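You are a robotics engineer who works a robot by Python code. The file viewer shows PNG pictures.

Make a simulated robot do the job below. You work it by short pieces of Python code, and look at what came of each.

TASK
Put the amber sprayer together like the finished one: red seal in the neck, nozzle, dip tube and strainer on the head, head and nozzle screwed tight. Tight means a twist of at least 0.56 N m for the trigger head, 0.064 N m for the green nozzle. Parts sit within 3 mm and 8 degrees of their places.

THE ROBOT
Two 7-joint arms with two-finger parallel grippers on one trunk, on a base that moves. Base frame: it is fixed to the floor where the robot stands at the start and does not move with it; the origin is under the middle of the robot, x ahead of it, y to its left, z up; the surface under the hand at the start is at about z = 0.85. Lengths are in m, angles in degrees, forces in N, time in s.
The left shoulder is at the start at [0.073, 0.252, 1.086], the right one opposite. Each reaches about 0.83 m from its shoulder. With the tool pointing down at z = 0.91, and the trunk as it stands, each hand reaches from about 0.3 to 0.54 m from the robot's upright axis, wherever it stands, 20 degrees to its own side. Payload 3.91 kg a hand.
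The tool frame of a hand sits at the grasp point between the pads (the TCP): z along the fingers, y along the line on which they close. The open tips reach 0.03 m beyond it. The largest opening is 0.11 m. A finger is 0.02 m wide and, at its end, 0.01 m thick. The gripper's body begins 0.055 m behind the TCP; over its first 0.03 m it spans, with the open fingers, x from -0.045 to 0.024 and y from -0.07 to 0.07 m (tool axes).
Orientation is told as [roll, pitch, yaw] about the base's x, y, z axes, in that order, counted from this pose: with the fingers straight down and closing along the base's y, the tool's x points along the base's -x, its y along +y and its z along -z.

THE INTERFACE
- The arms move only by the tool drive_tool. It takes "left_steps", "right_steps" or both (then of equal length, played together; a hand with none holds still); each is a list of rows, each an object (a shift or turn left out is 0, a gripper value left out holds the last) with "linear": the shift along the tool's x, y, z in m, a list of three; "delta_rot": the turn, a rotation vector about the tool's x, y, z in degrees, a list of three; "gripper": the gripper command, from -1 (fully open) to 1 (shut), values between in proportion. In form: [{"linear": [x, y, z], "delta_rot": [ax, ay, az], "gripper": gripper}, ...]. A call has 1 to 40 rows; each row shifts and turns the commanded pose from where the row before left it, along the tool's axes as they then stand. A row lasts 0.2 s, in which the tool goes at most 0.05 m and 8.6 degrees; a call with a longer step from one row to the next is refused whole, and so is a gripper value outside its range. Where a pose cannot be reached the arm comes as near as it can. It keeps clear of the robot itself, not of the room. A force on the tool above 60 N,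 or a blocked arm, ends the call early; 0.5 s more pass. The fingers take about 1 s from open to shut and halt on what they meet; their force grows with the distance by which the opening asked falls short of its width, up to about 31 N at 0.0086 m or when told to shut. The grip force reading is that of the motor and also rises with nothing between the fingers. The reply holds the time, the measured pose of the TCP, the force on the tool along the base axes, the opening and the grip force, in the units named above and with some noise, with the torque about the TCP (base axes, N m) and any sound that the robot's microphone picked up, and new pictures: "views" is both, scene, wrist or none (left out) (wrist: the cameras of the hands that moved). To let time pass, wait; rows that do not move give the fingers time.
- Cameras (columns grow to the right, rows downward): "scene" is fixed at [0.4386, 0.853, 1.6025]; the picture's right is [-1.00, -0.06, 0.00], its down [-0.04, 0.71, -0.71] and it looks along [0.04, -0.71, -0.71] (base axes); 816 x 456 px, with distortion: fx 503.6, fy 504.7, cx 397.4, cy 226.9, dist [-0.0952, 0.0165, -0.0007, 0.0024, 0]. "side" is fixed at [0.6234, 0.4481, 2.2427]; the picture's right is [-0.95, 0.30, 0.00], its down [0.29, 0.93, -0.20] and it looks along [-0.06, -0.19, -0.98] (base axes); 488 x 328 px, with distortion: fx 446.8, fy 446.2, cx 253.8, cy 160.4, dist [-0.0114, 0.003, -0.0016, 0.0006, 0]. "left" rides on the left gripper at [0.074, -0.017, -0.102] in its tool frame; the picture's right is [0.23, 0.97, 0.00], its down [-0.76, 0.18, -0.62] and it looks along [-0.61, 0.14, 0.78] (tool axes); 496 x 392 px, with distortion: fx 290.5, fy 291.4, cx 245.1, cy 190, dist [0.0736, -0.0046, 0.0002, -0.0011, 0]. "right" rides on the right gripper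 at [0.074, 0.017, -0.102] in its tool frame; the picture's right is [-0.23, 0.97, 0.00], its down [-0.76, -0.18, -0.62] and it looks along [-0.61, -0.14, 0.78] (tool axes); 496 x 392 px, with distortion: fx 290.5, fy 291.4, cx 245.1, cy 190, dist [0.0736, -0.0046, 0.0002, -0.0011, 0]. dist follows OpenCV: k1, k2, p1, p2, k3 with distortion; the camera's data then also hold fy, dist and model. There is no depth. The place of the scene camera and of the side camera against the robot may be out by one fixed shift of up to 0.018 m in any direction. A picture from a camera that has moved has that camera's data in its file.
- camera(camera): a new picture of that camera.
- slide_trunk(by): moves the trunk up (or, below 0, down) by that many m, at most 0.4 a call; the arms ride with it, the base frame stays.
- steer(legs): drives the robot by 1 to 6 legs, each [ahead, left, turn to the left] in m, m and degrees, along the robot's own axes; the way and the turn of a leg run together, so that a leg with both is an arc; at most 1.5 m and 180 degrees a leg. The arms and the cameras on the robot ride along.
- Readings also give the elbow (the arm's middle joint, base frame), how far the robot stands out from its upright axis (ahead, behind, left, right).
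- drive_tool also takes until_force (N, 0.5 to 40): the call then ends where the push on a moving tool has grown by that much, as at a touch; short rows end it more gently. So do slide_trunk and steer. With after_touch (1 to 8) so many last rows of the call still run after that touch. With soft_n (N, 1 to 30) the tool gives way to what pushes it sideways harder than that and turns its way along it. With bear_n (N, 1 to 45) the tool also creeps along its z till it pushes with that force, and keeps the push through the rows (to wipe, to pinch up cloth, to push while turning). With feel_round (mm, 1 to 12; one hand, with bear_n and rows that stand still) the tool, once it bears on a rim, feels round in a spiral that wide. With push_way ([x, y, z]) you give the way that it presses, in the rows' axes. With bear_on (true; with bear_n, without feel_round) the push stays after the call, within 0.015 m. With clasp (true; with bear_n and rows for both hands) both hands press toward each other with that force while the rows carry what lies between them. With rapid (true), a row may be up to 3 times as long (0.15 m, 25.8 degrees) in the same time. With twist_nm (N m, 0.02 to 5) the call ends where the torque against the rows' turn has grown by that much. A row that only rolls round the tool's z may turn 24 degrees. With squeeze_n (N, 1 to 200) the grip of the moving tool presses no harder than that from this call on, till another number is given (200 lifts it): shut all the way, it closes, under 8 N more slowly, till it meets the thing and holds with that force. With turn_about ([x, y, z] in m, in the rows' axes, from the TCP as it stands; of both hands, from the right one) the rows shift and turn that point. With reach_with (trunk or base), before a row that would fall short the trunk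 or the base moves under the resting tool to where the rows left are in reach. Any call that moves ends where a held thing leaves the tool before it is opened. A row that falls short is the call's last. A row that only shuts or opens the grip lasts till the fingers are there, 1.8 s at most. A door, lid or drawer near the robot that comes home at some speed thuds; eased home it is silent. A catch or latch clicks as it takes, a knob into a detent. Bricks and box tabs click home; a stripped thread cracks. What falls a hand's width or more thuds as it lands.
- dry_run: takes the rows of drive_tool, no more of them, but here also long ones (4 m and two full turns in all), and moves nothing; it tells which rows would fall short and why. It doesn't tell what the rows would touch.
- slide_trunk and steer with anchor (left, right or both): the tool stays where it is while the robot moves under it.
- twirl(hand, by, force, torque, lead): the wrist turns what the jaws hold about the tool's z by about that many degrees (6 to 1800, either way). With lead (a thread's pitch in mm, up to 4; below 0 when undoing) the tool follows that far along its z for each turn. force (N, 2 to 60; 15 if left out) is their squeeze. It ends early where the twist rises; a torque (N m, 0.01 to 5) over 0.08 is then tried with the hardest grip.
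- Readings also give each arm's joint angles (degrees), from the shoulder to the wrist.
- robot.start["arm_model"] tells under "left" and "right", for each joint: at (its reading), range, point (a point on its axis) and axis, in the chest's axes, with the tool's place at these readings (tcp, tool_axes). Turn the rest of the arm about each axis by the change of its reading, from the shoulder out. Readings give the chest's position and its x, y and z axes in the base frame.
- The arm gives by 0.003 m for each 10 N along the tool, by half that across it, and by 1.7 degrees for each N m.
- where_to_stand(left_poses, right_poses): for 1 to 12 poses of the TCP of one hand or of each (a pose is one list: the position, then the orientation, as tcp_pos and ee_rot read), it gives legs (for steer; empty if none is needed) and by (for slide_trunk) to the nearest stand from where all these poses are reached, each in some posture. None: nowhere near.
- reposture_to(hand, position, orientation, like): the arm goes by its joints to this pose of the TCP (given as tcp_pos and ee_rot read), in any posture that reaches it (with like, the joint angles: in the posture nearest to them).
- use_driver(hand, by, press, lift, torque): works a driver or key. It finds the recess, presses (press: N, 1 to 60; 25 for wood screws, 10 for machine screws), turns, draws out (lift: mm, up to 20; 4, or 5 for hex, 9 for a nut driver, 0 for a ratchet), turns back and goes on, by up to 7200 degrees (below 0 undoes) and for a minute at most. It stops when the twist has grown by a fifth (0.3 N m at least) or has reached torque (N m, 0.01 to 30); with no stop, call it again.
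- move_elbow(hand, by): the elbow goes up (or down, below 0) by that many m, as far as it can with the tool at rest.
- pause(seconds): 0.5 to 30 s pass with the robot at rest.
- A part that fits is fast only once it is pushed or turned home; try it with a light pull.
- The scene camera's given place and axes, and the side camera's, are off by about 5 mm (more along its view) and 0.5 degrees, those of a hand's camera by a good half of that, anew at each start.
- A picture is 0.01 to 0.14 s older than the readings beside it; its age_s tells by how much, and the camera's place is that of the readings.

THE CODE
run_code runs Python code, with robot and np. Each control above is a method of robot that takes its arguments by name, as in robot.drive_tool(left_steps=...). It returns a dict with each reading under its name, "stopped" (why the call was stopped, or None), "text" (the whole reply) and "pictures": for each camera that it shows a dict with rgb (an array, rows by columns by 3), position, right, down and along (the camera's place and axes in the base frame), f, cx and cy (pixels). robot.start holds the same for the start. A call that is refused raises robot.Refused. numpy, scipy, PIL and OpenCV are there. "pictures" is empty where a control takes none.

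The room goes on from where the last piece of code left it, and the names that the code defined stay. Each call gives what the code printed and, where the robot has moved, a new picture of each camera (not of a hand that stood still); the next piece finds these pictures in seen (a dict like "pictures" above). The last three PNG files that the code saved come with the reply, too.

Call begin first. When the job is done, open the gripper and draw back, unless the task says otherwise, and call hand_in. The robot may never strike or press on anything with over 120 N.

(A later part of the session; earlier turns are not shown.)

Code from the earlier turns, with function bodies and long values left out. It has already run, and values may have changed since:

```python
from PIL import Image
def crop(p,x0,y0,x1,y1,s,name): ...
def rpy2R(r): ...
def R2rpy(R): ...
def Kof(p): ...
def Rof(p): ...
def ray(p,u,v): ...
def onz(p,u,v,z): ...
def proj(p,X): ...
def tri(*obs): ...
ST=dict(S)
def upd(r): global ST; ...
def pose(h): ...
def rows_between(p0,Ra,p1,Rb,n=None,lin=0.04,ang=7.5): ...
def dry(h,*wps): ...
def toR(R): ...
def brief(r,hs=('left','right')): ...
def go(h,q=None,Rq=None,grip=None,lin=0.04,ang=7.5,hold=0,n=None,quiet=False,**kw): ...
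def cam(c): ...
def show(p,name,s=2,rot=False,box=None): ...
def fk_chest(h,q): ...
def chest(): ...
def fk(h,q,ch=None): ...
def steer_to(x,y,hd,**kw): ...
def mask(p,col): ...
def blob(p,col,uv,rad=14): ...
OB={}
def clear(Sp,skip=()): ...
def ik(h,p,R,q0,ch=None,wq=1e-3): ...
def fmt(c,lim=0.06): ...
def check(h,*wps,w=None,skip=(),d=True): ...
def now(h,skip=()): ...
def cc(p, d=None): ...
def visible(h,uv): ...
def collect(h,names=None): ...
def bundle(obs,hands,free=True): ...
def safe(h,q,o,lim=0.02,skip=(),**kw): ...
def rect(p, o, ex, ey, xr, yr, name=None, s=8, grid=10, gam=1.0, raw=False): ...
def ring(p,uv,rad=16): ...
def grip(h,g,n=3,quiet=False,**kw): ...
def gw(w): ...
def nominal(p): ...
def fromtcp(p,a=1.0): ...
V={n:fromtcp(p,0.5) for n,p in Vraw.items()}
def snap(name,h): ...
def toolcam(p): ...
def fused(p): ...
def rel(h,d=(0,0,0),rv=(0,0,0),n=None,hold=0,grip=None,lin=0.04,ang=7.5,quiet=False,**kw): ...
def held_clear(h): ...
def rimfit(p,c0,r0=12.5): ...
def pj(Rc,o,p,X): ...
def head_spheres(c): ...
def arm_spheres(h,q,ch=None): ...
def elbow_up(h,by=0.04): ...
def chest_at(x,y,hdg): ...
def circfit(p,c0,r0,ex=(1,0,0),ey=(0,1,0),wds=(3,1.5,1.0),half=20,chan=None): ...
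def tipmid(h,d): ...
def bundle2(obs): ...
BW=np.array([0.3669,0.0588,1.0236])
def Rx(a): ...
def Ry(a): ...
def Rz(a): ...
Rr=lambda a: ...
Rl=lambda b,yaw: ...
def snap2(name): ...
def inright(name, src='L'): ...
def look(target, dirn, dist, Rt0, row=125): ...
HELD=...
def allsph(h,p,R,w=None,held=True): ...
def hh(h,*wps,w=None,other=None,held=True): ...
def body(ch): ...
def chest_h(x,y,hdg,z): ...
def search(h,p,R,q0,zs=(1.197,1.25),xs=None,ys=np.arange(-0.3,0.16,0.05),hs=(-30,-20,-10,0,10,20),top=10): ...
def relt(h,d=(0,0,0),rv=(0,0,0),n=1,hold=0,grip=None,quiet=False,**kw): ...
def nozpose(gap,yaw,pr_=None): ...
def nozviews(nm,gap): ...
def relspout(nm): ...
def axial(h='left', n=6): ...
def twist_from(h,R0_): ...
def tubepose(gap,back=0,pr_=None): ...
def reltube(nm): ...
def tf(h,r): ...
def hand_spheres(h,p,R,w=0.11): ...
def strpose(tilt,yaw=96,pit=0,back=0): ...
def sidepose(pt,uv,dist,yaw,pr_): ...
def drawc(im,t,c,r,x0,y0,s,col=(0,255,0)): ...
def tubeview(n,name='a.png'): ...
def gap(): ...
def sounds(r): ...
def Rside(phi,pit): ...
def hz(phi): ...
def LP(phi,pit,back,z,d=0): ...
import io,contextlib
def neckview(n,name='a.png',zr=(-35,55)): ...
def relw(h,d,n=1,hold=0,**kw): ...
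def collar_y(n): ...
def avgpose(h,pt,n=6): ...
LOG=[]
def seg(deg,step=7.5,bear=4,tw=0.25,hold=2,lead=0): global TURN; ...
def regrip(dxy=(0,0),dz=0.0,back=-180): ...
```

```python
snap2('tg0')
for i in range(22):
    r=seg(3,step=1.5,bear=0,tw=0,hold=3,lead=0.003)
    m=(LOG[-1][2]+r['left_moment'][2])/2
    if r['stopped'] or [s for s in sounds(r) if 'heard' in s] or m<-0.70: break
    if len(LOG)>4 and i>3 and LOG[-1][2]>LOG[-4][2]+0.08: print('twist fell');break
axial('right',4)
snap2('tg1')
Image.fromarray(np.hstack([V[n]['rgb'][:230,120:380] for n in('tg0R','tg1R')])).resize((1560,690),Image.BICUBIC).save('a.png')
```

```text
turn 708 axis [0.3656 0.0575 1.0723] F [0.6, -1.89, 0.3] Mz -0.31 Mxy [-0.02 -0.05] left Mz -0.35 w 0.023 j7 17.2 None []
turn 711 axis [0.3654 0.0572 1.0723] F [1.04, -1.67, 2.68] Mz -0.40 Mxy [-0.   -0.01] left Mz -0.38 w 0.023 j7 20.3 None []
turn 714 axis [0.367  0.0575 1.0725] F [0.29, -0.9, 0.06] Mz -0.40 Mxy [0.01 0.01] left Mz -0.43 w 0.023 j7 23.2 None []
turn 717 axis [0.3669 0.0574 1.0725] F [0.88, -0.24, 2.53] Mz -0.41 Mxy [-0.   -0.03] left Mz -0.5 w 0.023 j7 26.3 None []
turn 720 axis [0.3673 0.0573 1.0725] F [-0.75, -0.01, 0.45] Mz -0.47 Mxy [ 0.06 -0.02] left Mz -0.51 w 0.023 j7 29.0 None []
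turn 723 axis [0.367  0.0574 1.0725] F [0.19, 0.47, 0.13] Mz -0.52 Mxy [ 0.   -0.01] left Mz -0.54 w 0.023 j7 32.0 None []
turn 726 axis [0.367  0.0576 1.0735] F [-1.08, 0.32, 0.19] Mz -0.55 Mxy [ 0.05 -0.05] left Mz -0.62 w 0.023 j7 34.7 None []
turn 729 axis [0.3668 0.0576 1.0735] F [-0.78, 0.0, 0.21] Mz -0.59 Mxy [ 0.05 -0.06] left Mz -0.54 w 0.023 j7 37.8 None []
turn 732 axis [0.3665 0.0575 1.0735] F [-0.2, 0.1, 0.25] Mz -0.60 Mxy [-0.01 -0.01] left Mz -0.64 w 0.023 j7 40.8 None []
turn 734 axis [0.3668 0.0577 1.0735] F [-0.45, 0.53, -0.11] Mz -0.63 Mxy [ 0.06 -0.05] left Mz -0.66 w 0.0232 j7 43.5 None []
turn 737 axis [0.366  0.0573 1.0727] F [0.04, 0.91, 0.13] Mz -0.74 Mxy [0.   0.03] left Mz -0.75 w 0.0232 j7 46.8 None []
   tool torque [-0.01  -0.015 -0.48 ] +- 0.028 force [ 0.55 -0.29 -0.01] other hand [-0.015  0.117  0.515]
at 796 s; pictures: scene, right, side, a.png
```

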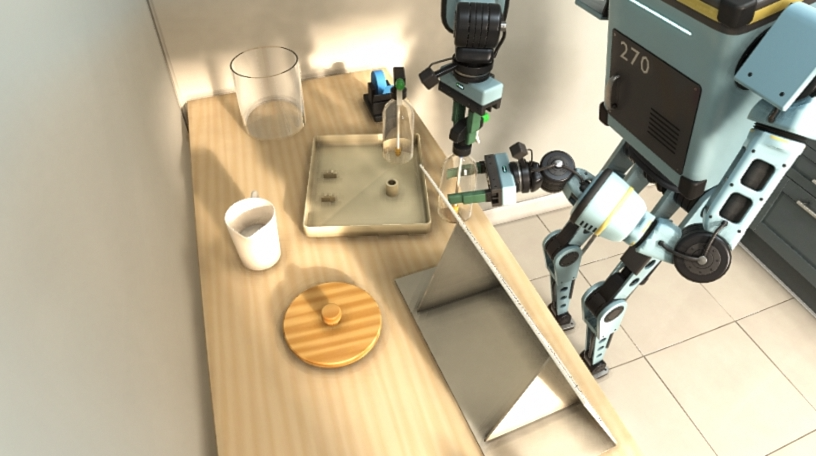

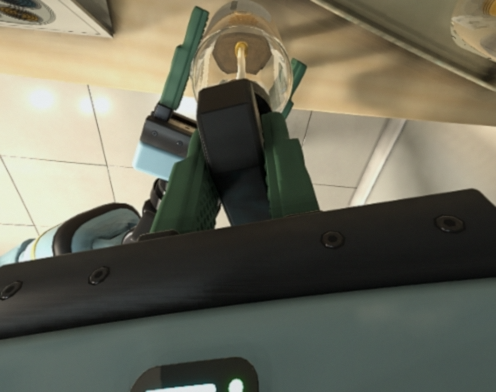

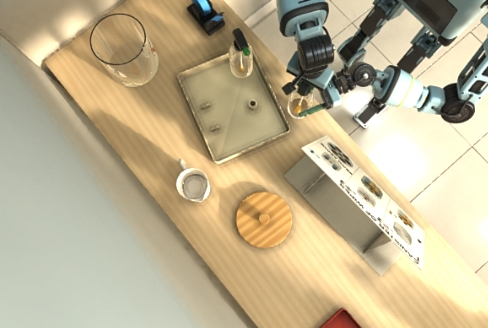

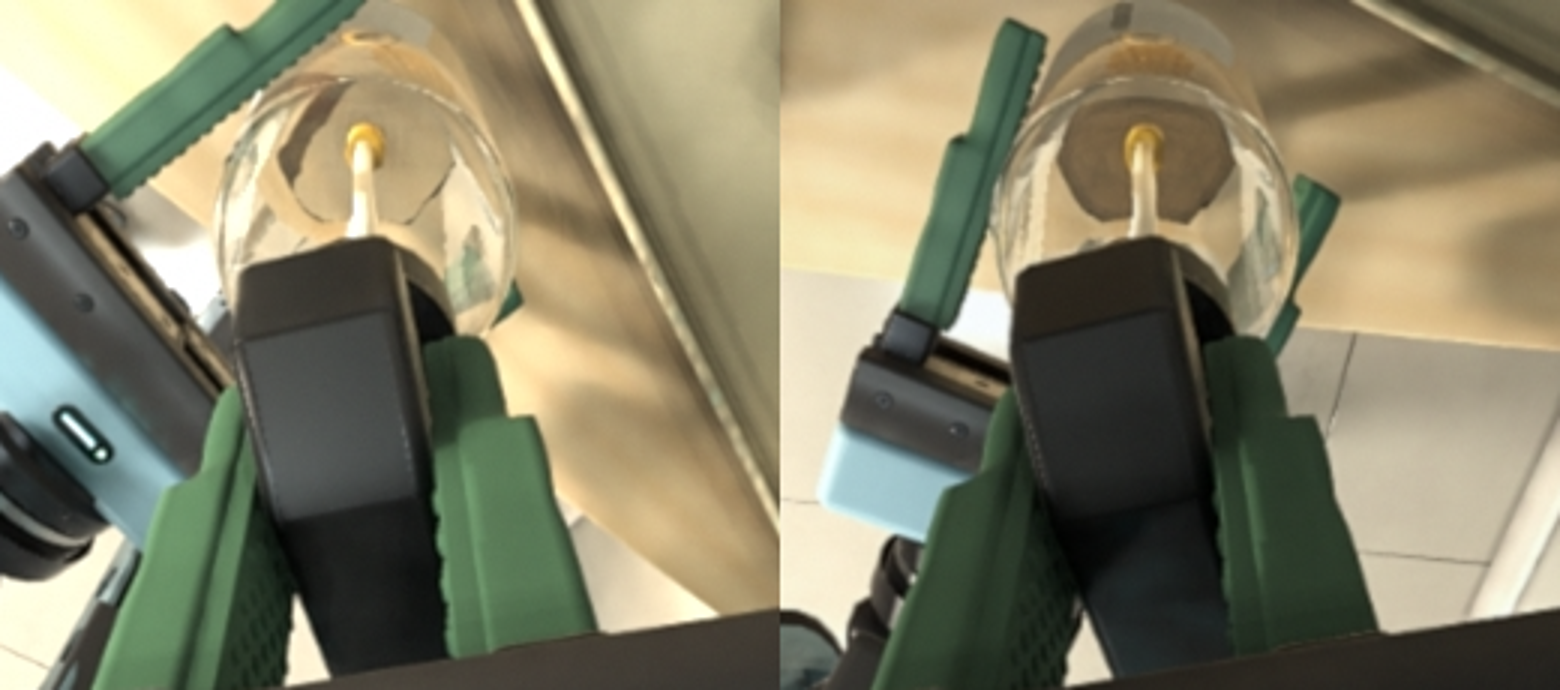

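```python
def tq(n=4,dt=0.5):
    out=[]
    for i in range(n):
        r=upd(robot.pause(seconds=dt));out.append((r['left_moment'][2]-r['right_moment'][2])/2)
    return np.round(out,2)
print(tq(8))
for i in range(8):
    r=seg(1.0,step=1.0,bear=0,tw=0,hold=2,lead=0.003)
    m=(LOG[-1][2]+r['left_moment'][2])/2
    if r['stopped'] or [s for s in sounds(r) if 'heard' in s] or m<-0.80: break
print(tq(8))
snap2('tg2')
```

```text
[-0.38 -0.4  -0.38 -0.36 -0.36 -0.36 -0.36 -0.34]
turn 738 axis [0.3659 0.0573 1.0727] F [0.5, 0.84, -0.2] Mz -0.49 Mxy [ 0.03 -0.03] left Mz -0.53 w 0.0232 j7 48.0 None []
turn 739 axis [0.3659 0.0573 1.0727] F [0.07, 0.81, 0.3] Mz -0.64 Mxy [ 0.02 -0.01] left Mz -0.63 w 0.0232 j7 48.7 None []
turn 740 axis [0.3663 0.0568 1.0728] F [-0.49, 1.67, 0.22] Mz -0.68 Mxy [ 0.07 -0.05] left Mz -0.67 w 0.0232 j7 49.5 None []
turn 741 axis [0.3662 0.0569 1.0728] F [-0.35, 1.5, 0.08] Mz -0.74 Mxy [-0.01  0.01] left Mz -0.76 w 0.0232 j7 50.6 None []
turn 741 axis [0.3655 0.0573 1.0731] F [-1.13, 1.28, 0.23] Mz -0.72 Mxy [ 0.02 -0.06] left Mz -0.74 w 0.0232 j7 51.2 None []
turn 743 axis [0.3653 0.0574 1.0731] F [-0.72, 1.09, 0.1] Mz -0.75 Mxy [-0.01  0.01] left Mz -0.76 w 0.0232 j7 52.4 None []
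turn 744 axis [0.3653 0.0575 1.073 ] F [-0.13, 0.59, 0.23] Mz -0.81 Mxy [ 0.01 -0.02] left Mz -0.75 w 0.0232 j7 53.3 None []
turn 745 axis [0.3651 0.0576 1.073 ] F [0.16, 0.85, 0.05] Mz -0.78 Mxy [0.   0.01] left Mz -0.8 w 0.0232 j7 54.4 None []
[-0.66 -0.6  -0.52 -0.45 -0.46 -0.44 -0.42 -0.44]
at 810 s; pictures: scene, right, side
```

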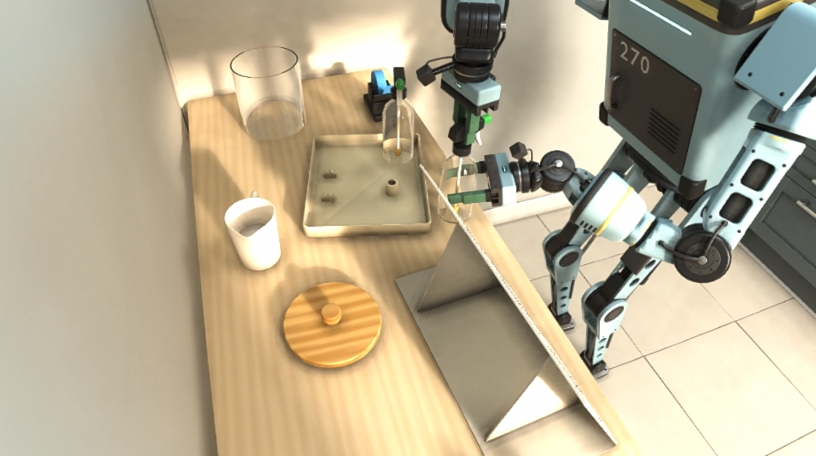

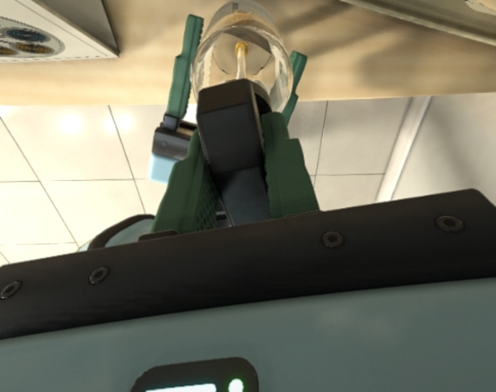

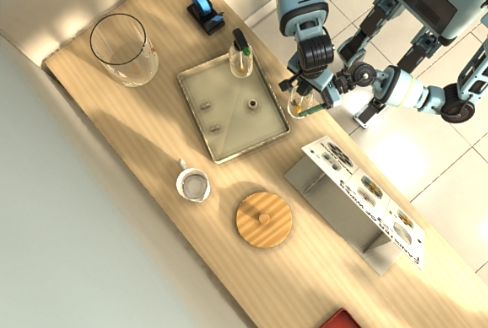

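```python
for i in range(4):
    r=seg(-0.8,step=1.0,bear=0,tw=0,hold=2)
    if (LOG[-1][2]+r['left_moment'][2])/2>-0.12: break
grip('right',gw(0.05),n=4)
relw('right',[0,0,0.07],n=4,hold=1)
HELD['right']=np.zeros((0,4))
snap2('dn0')
for k,v in V.items():
    if 'tcp' in v and v.get('hand')=='left' and (np.linalg.norm(v['tcp'][:2]-[0.65,0.557])<0.06 or (np.linalg.norm(v['tcp'][:2]-BW[:2])<0.03 and v['Rt'][2,2]<-0.8)): print(k,v['tcp'],np.round(R2rpy(v['Rt']),1))
```

```text
turn 744 axis [0.3651 0.0576 1.073 ] F [0.03, 0.92, 0.05] Mz -0.22 Mxy [-0.02 -0.01] left Mz -0.24 w 0.0232 j7 54.7 None []
turn 744 axis [0.3651 0.0574 1.073 ] F [-1.04, 1.58, 2.71] Mz -0.02 Mxy [-0.   -0.01] left Mz -0.01 w 0.0232 j7 54.2 None []
right pos [0.3664, 0.0559, 1.072] rot [-0.1, -0.1, -145.2] F [0.9, 0.1, 0.1] M [-0.02, 0.01, -0.04] w 0.0504 ff 0.0 q [113.5, 7.7, -94.4, 73.4, -81.8, 88.9, 54.2]
   > right joints allow a turn about the tool's z of: [120.0, -220.0]
right pos [0.3651, 0.0561, 1.1425] rot [-0.1, -0.1, -145.2] F [-0.4, 0.1, 0.4] M [0.01, -0.02, 0.04] w 0.0504 ff 0.0 q [119.2, 6.8, -90.7, 70.5, -77.8, 95.1, 53.0]
   > right joints allow a turn about the tool's z of: [120.0, -220.0]
b5 [0.6471 0.5557 1.1058] [  0.  -18.1  24.1]
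b6 [0.6462 0.5554 1.0371] [  0.  -18.1  24.1]
b7 [0.6443 0.5556 1.0675] [  0.  -18.1  24.1]
n1 [0.3688 0.0564 1.0914] [-0.3 -0.  -0.2]
n2 [0.3663 0.0587 1.0913] [-0.3 -0.2 80.3]
n3 [0.3708 0.0596 1.1094] [ -0.1   0.  139.9]
n4 [0.3603 0.057  1.0841] [   0.1   -0.2 -170. ]
n5 [0.3749 0.052  1.132 ] [  -0.2   10.  -129.9]
n6 [0.3695 0.0574 1.0873] [ -0.1   0.2 159.9]
n7 [0.3698 0.059  1.0806] [  0.1   0.  110.2]
n8 [0.3609 0.0407 1.0852] [ -0.1 -14.9  49.8]
n9 [0.3488 0.08   1.0855] [-14.9 -10.1  10.1]
n10 [0.3654 0.0398 1.0849] [ 15.1  -9.8 -19.9]
n12 [0.3716 0.059  1.1604] [0.  0.  0.2]
s7 [0.3678 0.0589 1.0751] [-0.1  0.  90.2]
s8 [0.3684 0.0589 1.0623] [-0.1  0.  90.3]
s9 [0.3675 0.0586 1.0551] [-0.1  0.  90.3]
s10 [0.3675 0.0586 1.0552] [-0.1  0.  90.3]
s11 [0.3671 0.0581 1.0728] [-0.1  0.  90.2]
s12 [0.3671 0.0579 1.0845] [-0.2  0.  90.2]
at 814 s; pictures: scene, right, side
```

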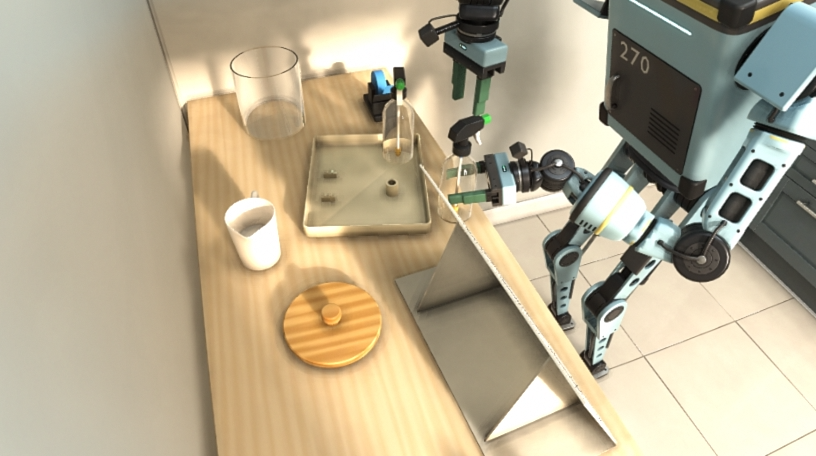

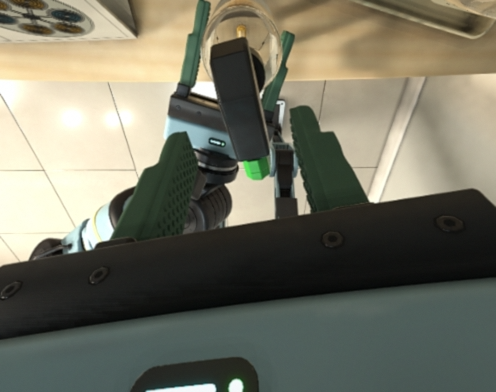

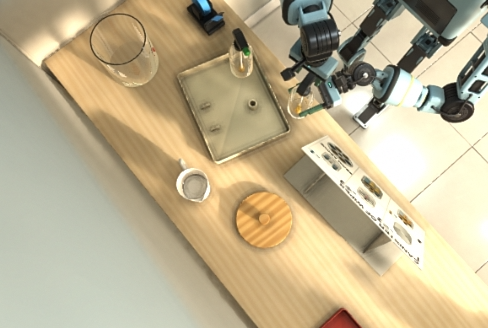

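```python
grip('left',gw(0.085),n=3);grip('left',-1,n=3,quiet=True)
relw('left',-hz(5)*0.085,n=5,hold=1)
safe('right',[0.33,-0.10,1.25],rpy2R([0,0,-100]),skip=('bottle',))
safe('left',*LP(-8,0,0.125,1.0),skip=('bottle',))
safe('left',*LP(-15,-8,0.125,1.035),skip=('bottle',),hold=2)
snap('fn1','left')
FB=np.array([0.501,-0.128,0.855]);MB=np.array([0.3686,0.0605,0.85])
def front(p,c):
    d=c-cc(p)['position'];d[2]=0;d/=np.linalg.norm(d);return np.array([d[1],-d[0],0])
ims=[rect(V['fn1'],c,front(V['fn1'],c),[0,0,1],(-70,70),(-10,245),s=4.5,grid=10) for c in(MB,FB)]
Image.fromarray(np.hstack(ims)).save('a.png')
```

```text
left pos [0.3601, 0.0593, 0.9302] rot [1.7, 79.8, -173.6] F [-0.1, -0.2, -0.2] M [-0.03, -0.03, -0.01] w 0.0856 ff 0.1 q [37.0, 15.9, -55.3, 104.4, -35.1, -45.5, -118.7]
   > left joints allow a turn about the tool's z of: [130.0, -90.0]
left pos [0.2776, 0.0496, 0.9311] rot [1.7, 79.8, -173.6] F [0.0, 0.1, 0.2] M [0.0, 0.02, 0.0] w 0.1097 ff 0.0 q [26.8, 22.6, -56.9, 118.7, -41.1, -50.0, -118.3]
   > left joints allow a turn about the tool's z of: [130.0, -90.0]
right pos [0.3338, -0.1, 1.2489] rot [0.3, -0.2, -99.7] F [0.4, 0.8, 0.0] M [0.0, 0.03, -0.02] w 0.0504 ff 0.1 q [134.0, 31.1, -87.8, 98.2, -64.0, 102.6, 13.8]
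   > right joints allow a turn about the tool's z of: [180.0, -190.0]
Traceback (most recent call last):
  File "code22", line 6, in safe
    if now(h,skip)<lim: raise RuntimeError('arm near')
       ~~~^^^^^^^^
  File "code14", line 3, in now
    p,R=pose(h);a=clear(arm_spheres(h,ST[h+'_joint angles']),skip);b=clear(hand_spheres(h,p,R,ST[h+'_grip_width']),skip)
                        ~~~~~~~~~~~^^^^^^^^^^^^^^^^^^^^^^^^^
  File "code46", line 23, in arm_spheres
    return np.array(seg(pts[1],a,0.062,0.03)+seg(a,b,0.052,0.03)+seg(a+(b-a)*0.55,a+(b-a)*0.7,0.068,0.02))
                    ~~~^^^^^^^^^^^^^^^^^^^^^
  File "code142", line 4, in seg
    n=max(1,int(round(abs(deg)/step)));R0=pose('right')[1]
                ~~~~~^^^^^^^^^^^^^^^
TypeError: type numpy.ndarray doesn't define __round__ method
at 821 s; pictures: scene, right, left, side
```

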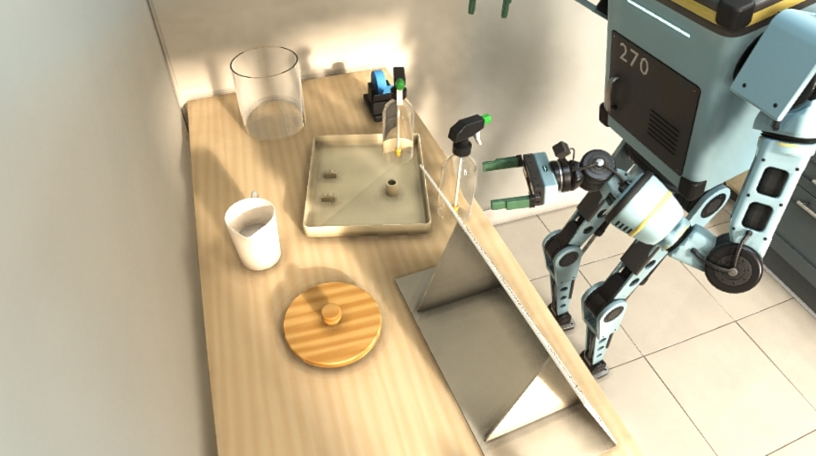

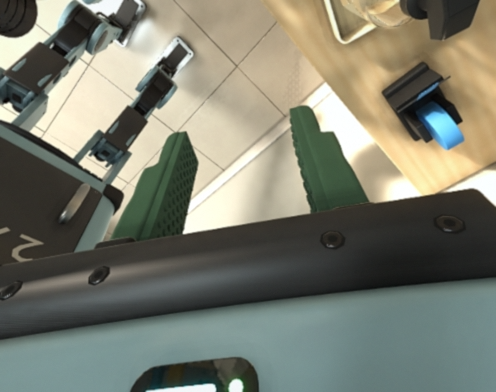

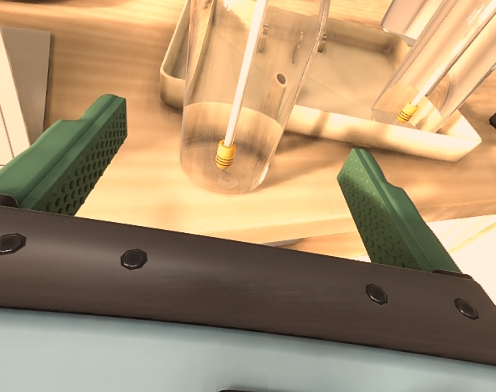

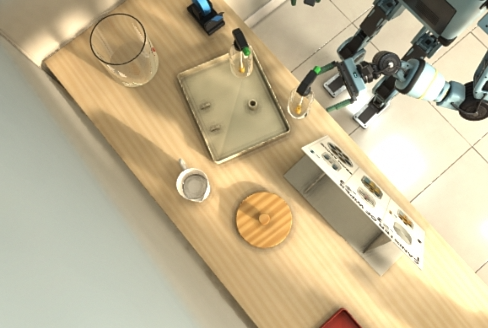

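```python
screwseg=seg
def seg(a,b,r,step=0.01):
    a=np.array(a,float);b=np.array(b,float);n=max(2,int(np.ceil(np.linalg.norm(b-a)/step))+1)
    return [np.r_[a+(b-a)*t_,r] for t_ in np.linspace(0,1,n)]
now('left');now('right')
print({k:(type(v).__name__,np.shape(v) if not callable(v) else '') for k,v in OB.items()});print(OB['bottle'] if not callable(OB['bottle']) else '')
safe('left',*LP(-8,0,0.135,0.98),skip=('bottle',))
safe('left',*LP(-15,-8,0.135,1.035),skip=('bottle',),hold=2)
snap('fn1','left')
FB=np.array([0.501,-0.128,0.855]);MB=np.array([0.3686,0.0605,0.85])
def front(p,c):
    d=c-cc(p)['position'];d[2]=0;d/=np.linalg.norm(d);return np.array([d[1],-d[0],0])
ims=[rect(V['fn1'],c,front(V['fn1'],c),[0,0,1],(-70,70),(-10,245),s=4.5,grid=10) for c in(MB,FB)]
Image.fromarray(np.hstack(ims)).save('a.png')
```

```text
now hand {'bottle': 0.046} arm {} elbow [-0.1541, 0.216, 0.9133]
   now hand {} arm {} elbow [0.329, -0.3976, 1.3596]
{'card': ('ndarray', (660, 4)), 'fin': ('ndarray', (45, 4)), 'can': ('ndarray', (364, 4)), 'jug': ('ndarray', (183, 4)), 'tape': ('ndarray', (7, 4)), 'lid': ('ndarray', (43, 4)), 'head': ('ndarray', (1, 4)), 'bottle': ('ndarray', (10, 4))}
[[0.367  0.0586 0.88   0.036 ]
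 [0.367  0.0586 0.895  0.036 ]
 [0.367  0.0586 0.91   0.036 ]
 [0.367  0.0586 0.925  0.036 ]
 [0.367  0.0586 0.94   0.036 ]
 [0.367  0.0586 0.955  0.036 ]
 [0.367  0.0586 0.97   0.036 ]
 [0.367  0.0586 0.99   0.015 ]
 [0.367  0.0586 1.     0.015 ]
 [0.367  0.0586 1.01   0.015 ]]
left pos [0.2351, 0.0801, 0.9793] rot [-33.6, 89.9, 138.3] F [-0.3, 0.0, -0.5] M [-0.02, -0.01, -0.01] w 0.1097 ff 0.1 q [24.4, 38.5, -52.1, 129.5, -42.8, -32.3, -110.4]
   > left joints allow a turn about the tool's z of: [120.0, -220.0]
   now hand {} arm {} elbow [-0.2026, 0.2864, 0.95]
left pos [0.2357, 0.0968, 1.0369] rot [179.8, 82.1, -14.9] F [0.5, -0.2, -0.2] M [-0.01, 0.04, -0.02] w 0.1097 ff 0.0 q [26.1, 42.6, -45.9, 131.9, -43.3, -21.7, -103.7]
   > left joints allow a turn about the tool's z of: [100.0, -270.0]
   now hand {} arm {} elbow [-0.2059, 0.3084, 0.9662]
at 822 s; pictures: scene, left, side, a.png
```

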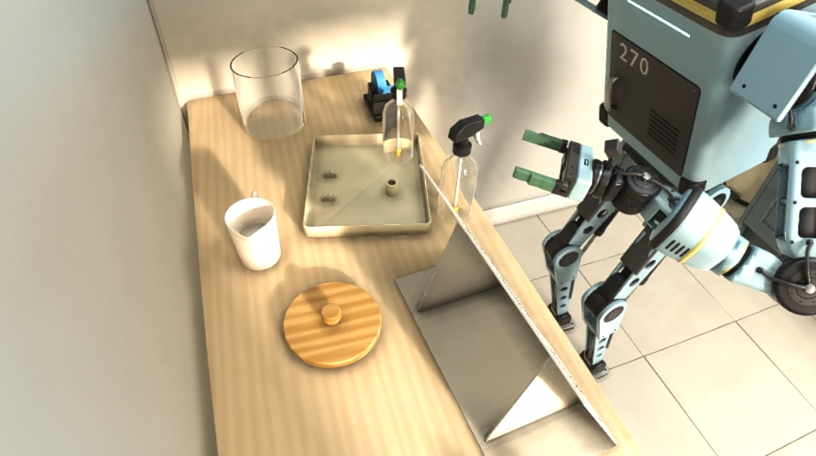

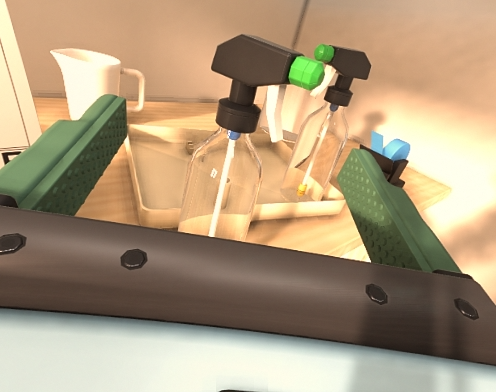

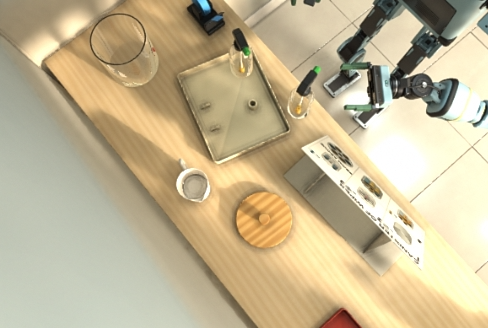

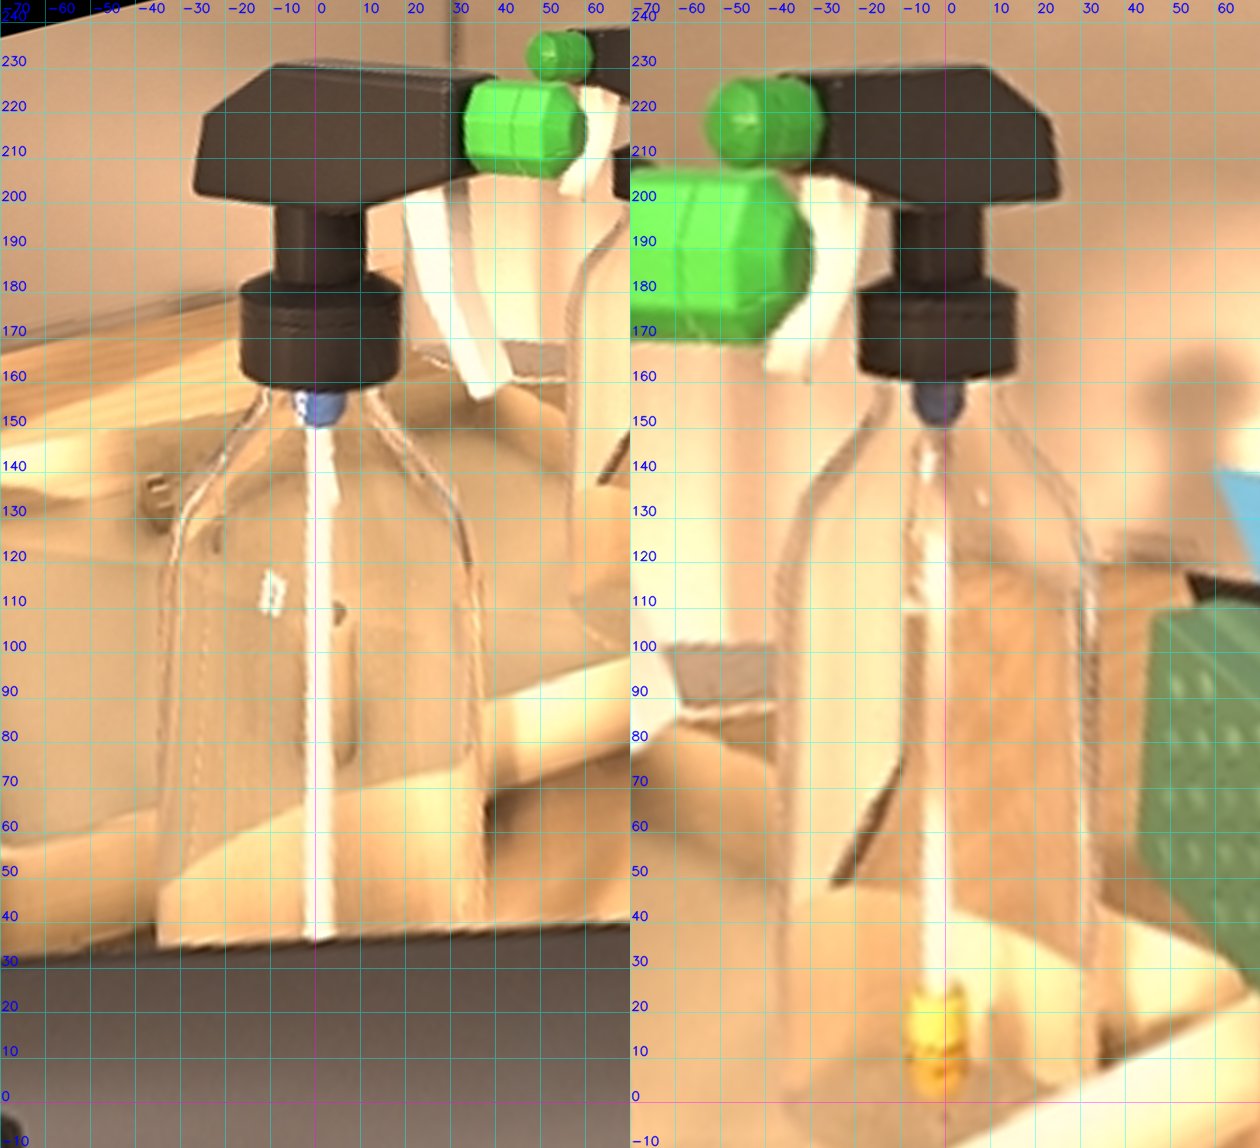

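```python
safe('left',*LP(-20,0,0.14,0.99),skip=('bottle',),hold=2);snap('fn2','left')
safe('left',*LP(-18,0,0.14,0.925),skip=('bottle',),hold=2);snap('fn3','left')
ims=[]
for n in('fn2','fn3'):
    ims+=[rect(V[n],c,front(V[n],c),[0,0,1],(-20,20),(-10,70),s=10,grid=5) for c in(MB,FB)]
    print(cc(V[n])['position'])
Image.fromarray(np.hstack(ims)).save('a.png')
```

```text
left pos [0.238, 0.109, 0.9888] rot [175.4, 89.7, -24.5] F [0.1, 0.5, -0.7] M [0.01, 0.01, 0.04] w 0.1097 ff 0.1 q [29.6, 48.1, -49.7, 126.6, -38.2, -15.3, -102.2]
   > left joints allow a turn about the tool's z of: [110.0, -320.0]
   now hand {} arm {} elbow [-0.2071, 0.3359, 0.9894]
left pos [0.2346, 0.1053, 0.9255] rot [63.9, 89.8, -134.4] F [-0.5, -0.3, 0.1] M [-0.01, 0.02, 0.02] w 0.1097 ff 0.1 q [16.9, 38.3, -40.4, 118.0, -49.9, -5.7, -101.4]
   > left joints allow a turn about the tool's z of: [110.0, -360.0]
   now hand {'card': 0.059} arm {} elbow [-0.2309, 0.2771, 0.9486]
[0.1502 0.1571 1.0608]
[0.1459 0.1517 0.9984]
at 824 s; pictures: scene, left, side, a.png
```

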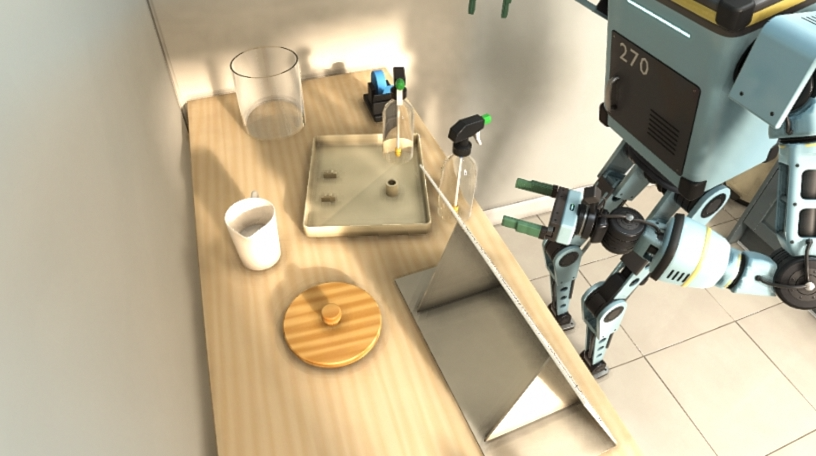

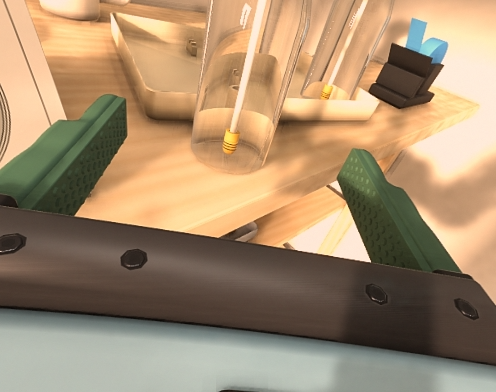

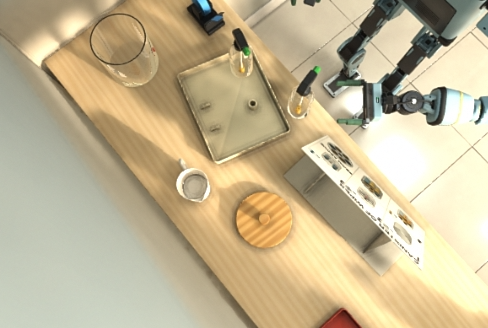

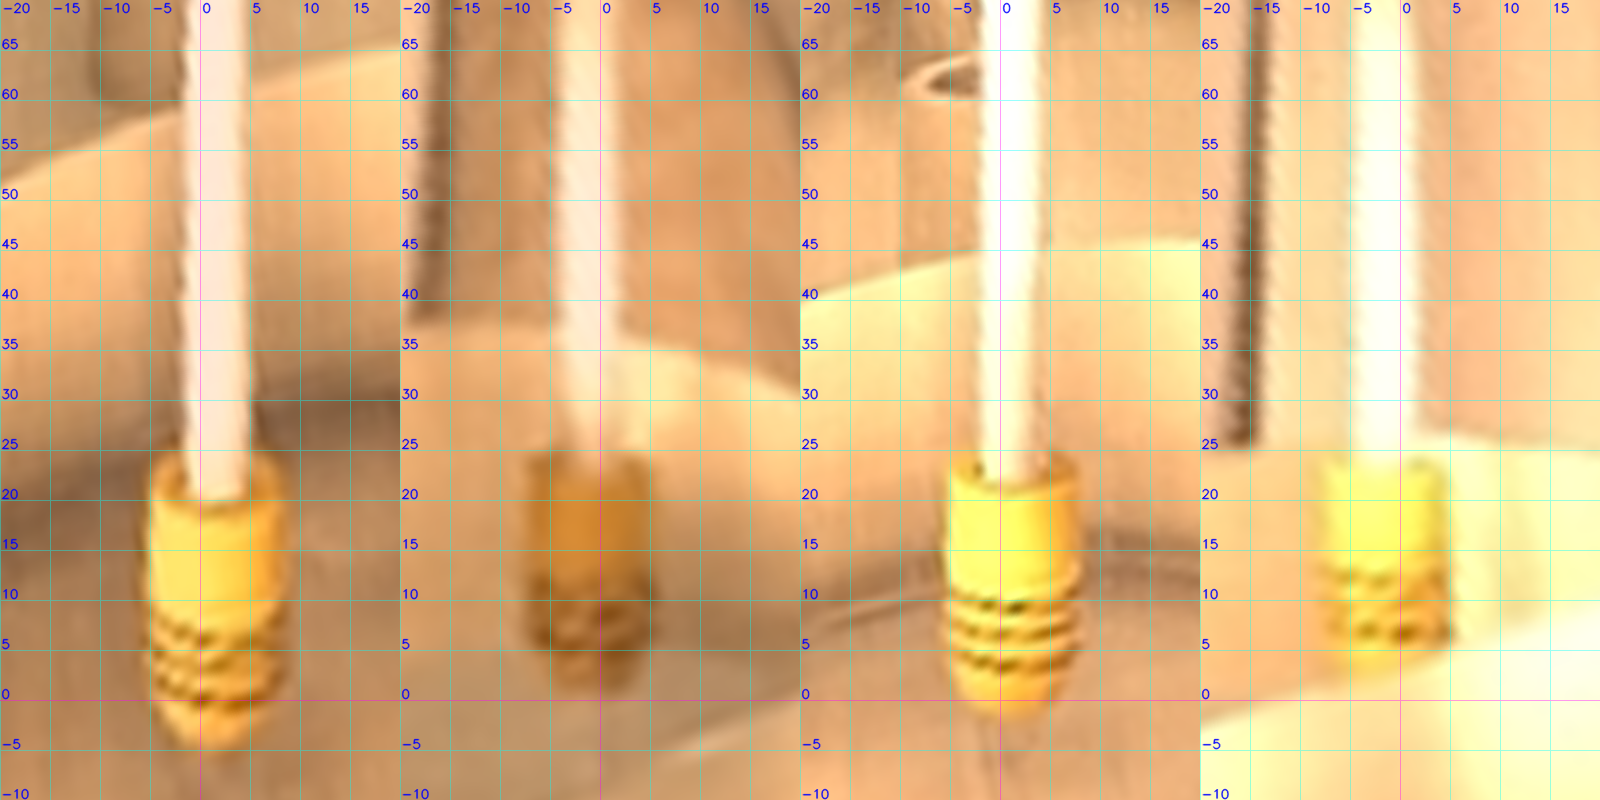

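```python
ks=list(V.keys());i=ks.index('b7')
for k in ks[i-3:i+10]:
    v=V[k]
    if 'tcp' in v: print(k,v['hand'],v['tcp'],np.round(R2rpy(v['Rt']),1))
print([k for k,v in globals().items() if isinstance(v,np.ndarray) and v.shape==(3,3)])
for k,v in list(globals().items()):
    if isinstance(v,np.ndarray) and v.shape==(3,3) and abs(np.linalg.det(v)-1)<1e-3 and abs(v[2,2]+np.cos(np.radians(18)))<0.01: print(k,np.round(R2rpy(v),1))
```

```text
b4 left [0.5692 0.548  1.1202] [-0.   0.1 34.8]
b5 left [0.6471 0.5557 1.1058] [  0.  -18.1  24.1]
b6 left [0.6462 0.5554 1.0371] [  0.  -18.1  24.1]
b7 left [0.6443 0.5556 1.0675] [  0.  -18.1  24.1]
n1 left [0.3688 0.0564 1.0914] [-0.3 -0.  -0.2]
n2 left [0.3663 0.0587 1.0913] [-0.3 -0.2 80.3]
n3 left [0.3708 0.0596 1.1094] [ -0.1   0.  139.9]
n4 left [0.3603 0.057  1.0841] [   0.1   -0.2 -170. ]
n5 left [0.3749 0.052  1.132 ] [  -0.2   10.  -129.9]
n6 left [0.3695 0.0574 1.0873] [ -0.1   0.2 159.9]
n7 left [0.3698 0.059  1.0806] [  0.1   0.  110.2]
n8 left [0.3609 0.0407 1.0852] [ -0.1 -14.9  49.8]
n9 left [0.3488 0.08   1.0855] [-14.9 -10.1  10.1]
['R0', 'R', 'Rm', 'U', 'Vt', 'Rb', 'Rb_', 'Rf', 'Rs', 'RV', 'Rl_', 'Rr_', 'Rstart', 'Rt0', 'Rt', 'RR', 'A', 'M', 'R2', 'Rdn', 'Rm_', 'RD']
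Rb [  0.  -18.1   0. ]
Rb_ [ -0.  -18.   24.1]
at 824 s; pictures: none, as the robot has not moved
```

```python
DEST=np.array([0.611,0.553,0.85]);HT=0.2285
OB['bottle']=np.vstack([OB['bottle'],seg([0.367,0.0586,1.02],[0.367,0.0586,1.06],0.019),seg(np.array([0.367,0.0586,1.065])+hz(34.8)*0.02,np.array([0.367,0.0586,1.067])-hz(34.8)*0.05,0.016)])
print(OB['head'])
qU=np.array([130,25,-95,60,-55,90,-100.])
for st in[(0.01,0.05,-6.7),(-0.01,0.08,-10),(-0.03,0.12,-15),(0.0,0.06,-15)]:
  ch=chest_h(*st,1.2285);print('stand',st,'edge',round(0.286-0.912*st[0]-0.41*st[1],3),fmt(clear(body(ch))))
  for pit in(-10,-18):
    q=qU
    for P,yaw in[([0.367,0.0586,1.075],34.8),([0.367,0.0586,1.24],34.8),([0.56,0.06,1.24],34.8),([0.585,0.38,1.24],45),([0.611,0.553,1.2],52),([0.611,0.553,1.075],52)]:
        q,e,ea=ik('left',np.array(P),rpy2R([0,pit,yaw]),q,ch)
        print('  ',pit,P,q.round(0),round(e,3),fmt(clear(arm_spheres('left',q,ch),('bottle',))),fk('left',q,ch)[2][3].round(2))
```

```text
[[0.506  0.0106 0.87   0.016 ]]
stand (0.01, 0.05, -6.7) edge 0.256 {}
   -10 [0.367, 0.0586, 1.075] [ 127.   18. -104.  119.  -82.   82.  -41.] 0.0 {} [0.38 0.34 1.34]
   -10 [0.367, 0.0586, 1.24] [138.  19. -89. 108. -64.  98. -50.] 0.0 {} [0.35 0.35 1.4 ]
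   -10 [0.56, 0.06, 1.24] [131.  11. -96.  66. -76. 100. -84.] 0.0 {} [0.37 0.3  1.37]
   -10 [0.585, 0.38, 1.24] [ 135.   49. -102.   77.  -83.  103. -102.] 0.0 {} [0.3  0.5  1.34]
   -10 [0.611, 0.553, 1.2] [ 132.   55. -106.   55.  -90.   98. -124.] 0.0 {} [0.29 0.53 1.31]
   -10 [0.611, 0.553, 1.075] [ 120.   60. -108.   65.  -90.   84. -118.] 0.0 {} [0.28 0.55 1.26]
   -18 [0.367, 0.0586, 1.075] [ 128.   14. -105.  120.  -86.   86.  -36.] 0.0 {} [0.38 0.31 1.34]
   -18 [0.367, 0.0586, 1.24] [139.  17. -89. 109. -69. 102. -47.] 0.0 {} [0.34 0.33 1.41]
   -18 [0.56, 0.06, 1.24] [132.  11. -97.  71. -82. 100. -81.] 0.0 {} [0.37 0.29 1.37]
   -18 [0.585, 0.38, 1.24] [ 137.   50. -104.   84.  -89.  101.  -99.] 0.0 {} [0.3  0.51 1.34]
   -18 [0.611, 0.553, 1.2] [ 133.   58. -108.   65.  -96.   94. -118.] 0.0 {} [0.28 0.54 1.31]
   -18 [0.611, 0.553, 1.075] [ 123.   63. -111.   73.  -98.   80. -111.] 0.0 {} [0.27 0.56 1.27]
stand (-0.01, 0.08, -10) edge 0.262 {}
   -10 [0.367, 0.0586, 1.075] [ 127.   17. -105.  114.  -81.   82.  -41.] 0.0 {} [0.38 0.34 1.34]
   -10 [0.367, 0.0586, 1.24] [138.  18. -90. 103. -65.  99. -50.] 0.0 {} [0.34 0.35 1.4 ]
   -10 [0.56, 0.06, 1.24] [130.   9. -97.  59. -77. 101. -86.] 0.0 {} [0.36 0.29 1.36]
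   -10 [0.585, 0.38, 1.24] [ 135.   49. -102.   76.  -84.  104. -100.] 0.0 {} [0.31 0.51 1.34]
   -10 [0.611, 0.553, 1.2] [ 132.   57. -106.   57.  -90.   99. -120.] 0.0 {} [0.29 0.55 1.31]
   -10 [0.611, 0.553, 1.075] [ 121.   62. -109.   66.  -91.   85. -114.] 0.0 {} [0.28 0.57 1.26]
   -18 [0.367, 0.0586, 1.075] [ 126.   13. -105.  115.  -86.   88.  -37.] 0.0 {} [0.38 0.32 1.34]
   -18 [0.367, 0.0586, 1.24] [138.  15. -90. 104. -70. 102. -48.] 0.0 {} [0.34 0.33 1.4 ]
   -18 [0.56, 0.06, 1.24] [130.   9. -97.  64. -84. 101. -83.] 0.0 {} [0.36 0.29 1.36]
   -18 [0.585, 0.38, 1.24] [ 135.   50. -101.   82.  -91.  103.  -96.] 0.0 {} [0.31 0.52 1.34]
   -18 [0.611, 0.553, 1.2] [ 133.   60. -105.   67.  -98.   96. -115.] 0.0 {} [0.28 0.56 1.31]
   -18 [0.611, 0.553, 1.075] [ 121.   64. -109.   74.  -99.   82. -108.] 0.0 {} [0.27 0.58 1.26]
stand (-0.03, 0.12, -15) edge 0.264 {}
   -10 [0.367, 0.0586, 1.075] [ 125.   16. -104.  109.  -81.   84.  -41.] 0.0 {} [0.38 0.34 1.33]
   -10 [0.367, 0.0586, 1.24] [136.  16. -91.  97. -67. 100. -49.] 0.0 {} [0.35 0.35 1.39]
   -10 [0.56, 0.06, 1.24] [129.   7. -97.  52. -79. 102. -87.] 0.0 {} [0.36 0.29 1.36]
   -10 [0.585, 0.38, 1.24] [ 135.   50. -101.   77.  -85.  105.  -96.] 0.0 {} [0.32 0.53 1.33]
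   -10 [0.611, 0.553, 1.2] [ 133.   61. -105.   62.  -92.  101. -114.] 0.0 {} [0.3  0.58 1.3 ]
   -10 [0.611, 0.553, 1.075] [ 122.   66. -108.   71.  -92.   86. -109.] 0.0 {} [0.29 0.6  1.26]
   -18 [0.367, 0.0586, 1.075] [ 125.   13. -104.  109.  -86.   89.  -37.] 0.0 {} [0.38 0.32 1.33]
   -18 [0.367, 0.0586, 1.24] [136.  14. -90.  99. -72. 105. -47.] 0.0 {} [0.35 0.33 1.39]
   -18 [0.56, 0.06, 1.24] [130.   7. -98.  57. -85. 102. -83.] 0.0 {} [0.36 0.29 1.36]
   -18 [0.585, 0.38, 1.24] [ 135.   51. -101.   83.  -91.  104.  -93.] 0.0 {} [0.32 0.53 1.34]
   -18 [0.611, 0.553, 1.2] [ 134.   63. -105.   71.  -99.   99. -110.] 0.0 {} [0.29 0.59 1.3 ]
   -18 [0.611, 0.553, 1.075] [ 123.   68. -110.   78. -100.   84. -103.] 0.0 {} [0.28 0.6  1.26]
stand (0.0, 0.06, -15) edge 0.261 {}
   -10 [0.367, 0.0586, 1.075] [ 128.   25. -106.  123.  -81.   82.  -36.] 0.0 {} [0.4  0.33 1.34]
   -10 [0.367, 0.0586, 1.24] [140.  26. -91. 111. -63.  99. -45.] 0.0 {} [0.37 0.35 1.4 ]
   -10 [0.56, 0.06, 1.24] [132.  21. -98.  74. -76. 101. -79.] 0.0 {} [0.39 0.31 1.37]
   -10 [0.585, 0.38, 1.24] [ 140.   60. -104.   84.  -85.  107.  -99.] 0.0 {} [0.32 0.52 1.33]
   -10 [0.611, 0.553, 1.2] [ 138.   68. -108.   65.  -94.  102. -120.] 0.0 {} [0.3  0.55 1.3 ]
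   -10 [0.611, 0.553, 1.075] [ 126.   74. -112.   73.  -93.   86. -115.] 0.0 {} [0.28 0.57 1.26]
   -18 [0.367, 0.0586, 1.075] [ 127.   21. -105.  124.  -86.   89.  -31.] 0.0 {} [0.41 0.31 1.34]
   -18 [0.367, 0.0586, 1.24] [140.  23. -90. 113. -68. 104. -42.] 0.0 {} [0.37 0.33 1.4 ]
   -18 [0.56, 0.06, 1.24] [132.  20. -97.  78. -84. 103. -76.] 0.0 {} [0.39 0.31 1.37]
   -18 [0.585, 0.38, 1.24] [ 140.   61. -103.   90.  -92.  106.  -96.] 0.0 {} [0.32 0.52 1.32]
   -18 [0.611, 0.553, 1.2] [ 138.   71. -107.   73. -101.   99. -115.] 0.0 {} [0.28 0.56 1.29]
   -18 [0.611, 0.553, 1.075] [ 127.   76. -113.   80. -102.   84. -109.] 0.0 {} [0.27 0.58 1.25]
at 824 s; pictures: none, as the robot has not moved
```

```python
safe('left',*LP(-10,5,0.15,1.02),skip=('bottle',))
grip('left',gw(0.05),n=2,quiet=True)
def rob(xf,yl,z):
    x,y,h=ST['robot x, y, heading'];return np.r_[np.array([x,y])+xf*hz(h)[:2]+yl*hz(h+90)[:2],z]
safe('right',rob(0.38,-0.25,1.28),rpy2R([0,0,-60]))
with contextlib.redirect_stdout(io.StringIO()): r=steer_to(-0.40,-0.23,23.5)
print(r['stopped'],ST['robot x, y, heading'])
Pm=rob(0.43,0.28,1.32);Rm_=rpy2R([0,-12,65])
qt,e,ea=ik('left',Pm,Rm_,np.array([140,43,-100,85,-65,103,-80.]));print(qt.round(0),e)
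q0=np.array(ST['left_joint angles']);ok=e<0.002
for t_ in np.linspace(0,1,9):
    q=q0+(qt-q0)*t_;p,R,pts=fk('left',q)[:3]
    c1=clear(hand_spheres('left',p,R,0.05));c2=clear(arm_spheres('left',q))
    print(round(t_,2),p.round(2),round(min(c1.values()),2),round(min(c2.values()),2),np.linalg.norm(p[:2]-pose('right')[0][:2]).round(2))
    ok&=min(c1.values())>0.12 and min(c2.values())>0.12
if ok:
    r=upd(robot.reposture_to(hand='left',position=Pm.tolist(),orientation=list(map(float,R2rpy(Rm_))),like=qt.tolist()));print(r['stopped'],r['left_tcp_pos'],r['left_joint angles'],r['left_elbow'])
```

```text
left pos [0.2192, 0.0877, 1.019] rot [-3.9, 85.0, 166.2] F [0.5, -0.1, 0.0] M [-0.01, 0.04, 0.0] w 0.1097 ff 0.0 q [34.5, 46.5, -57.8, 138.4, -27.3, -41.9, -115.0]
   > left joints allow a turn about the tool's z of: [120.0, -200.0]
   now hand {} arm {} elbow [-0.182, 0.3345, 0.9933]
right pos [0.3374, -0.23, 1.2789] rot [0.0, 0.2, -60.3] F [1.2, -0.6, 0.9] M [-0.04, -0.01, -0.03] w 0.0504 ff 0.1 q [141.4, 51.3, -90.5, 108.7, -58.9, 107.8, -33.7]
   > right joints allow a turn about the tool's z of: [210.0, -140.0]
   now hand {} arm {} elbow [0.2902, -0.5159, 1.3594]
None [-0.3965, -0.2263, 23.7]
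[149.  47. -98.  98. -70. 110. -88.] 1.0121335389866637e-08
0.0 [-0.07  0.01  1.02] 0.34 0.48 0.34
0.12 [-0.04 -0.02  1.08] 0.31 0.45 0.29
0.25 [-0.04 -0.06  1.12] 0.32 0.42 0.26
0.38 [-0.04 -0.07  1.14] 0.34 0.4 0.25
0.5 [-0.05 -0.06  1.15] 0.34 0.39 0.26
0.62 [-0.05 -0.02  1.15] 0.34 0.4 0.31
0.75 [-0.05  0.05  1.18] 0.34 0.44 0.37
0.88 [-0.07  0.13  1.24] 0.38 0.5 0.45
1.0 [-0.12  0.2   1.32] 0.48 0.58 0.53
None [-0.1154, 0.2026, 1.3209] [149.1, 46.7, -98.1, 97.9, -69.2, 109.8, -88.1] [-0.3848, 0.2926, 1.3902]
at 836 s; pictures: scene, right, left, side
```

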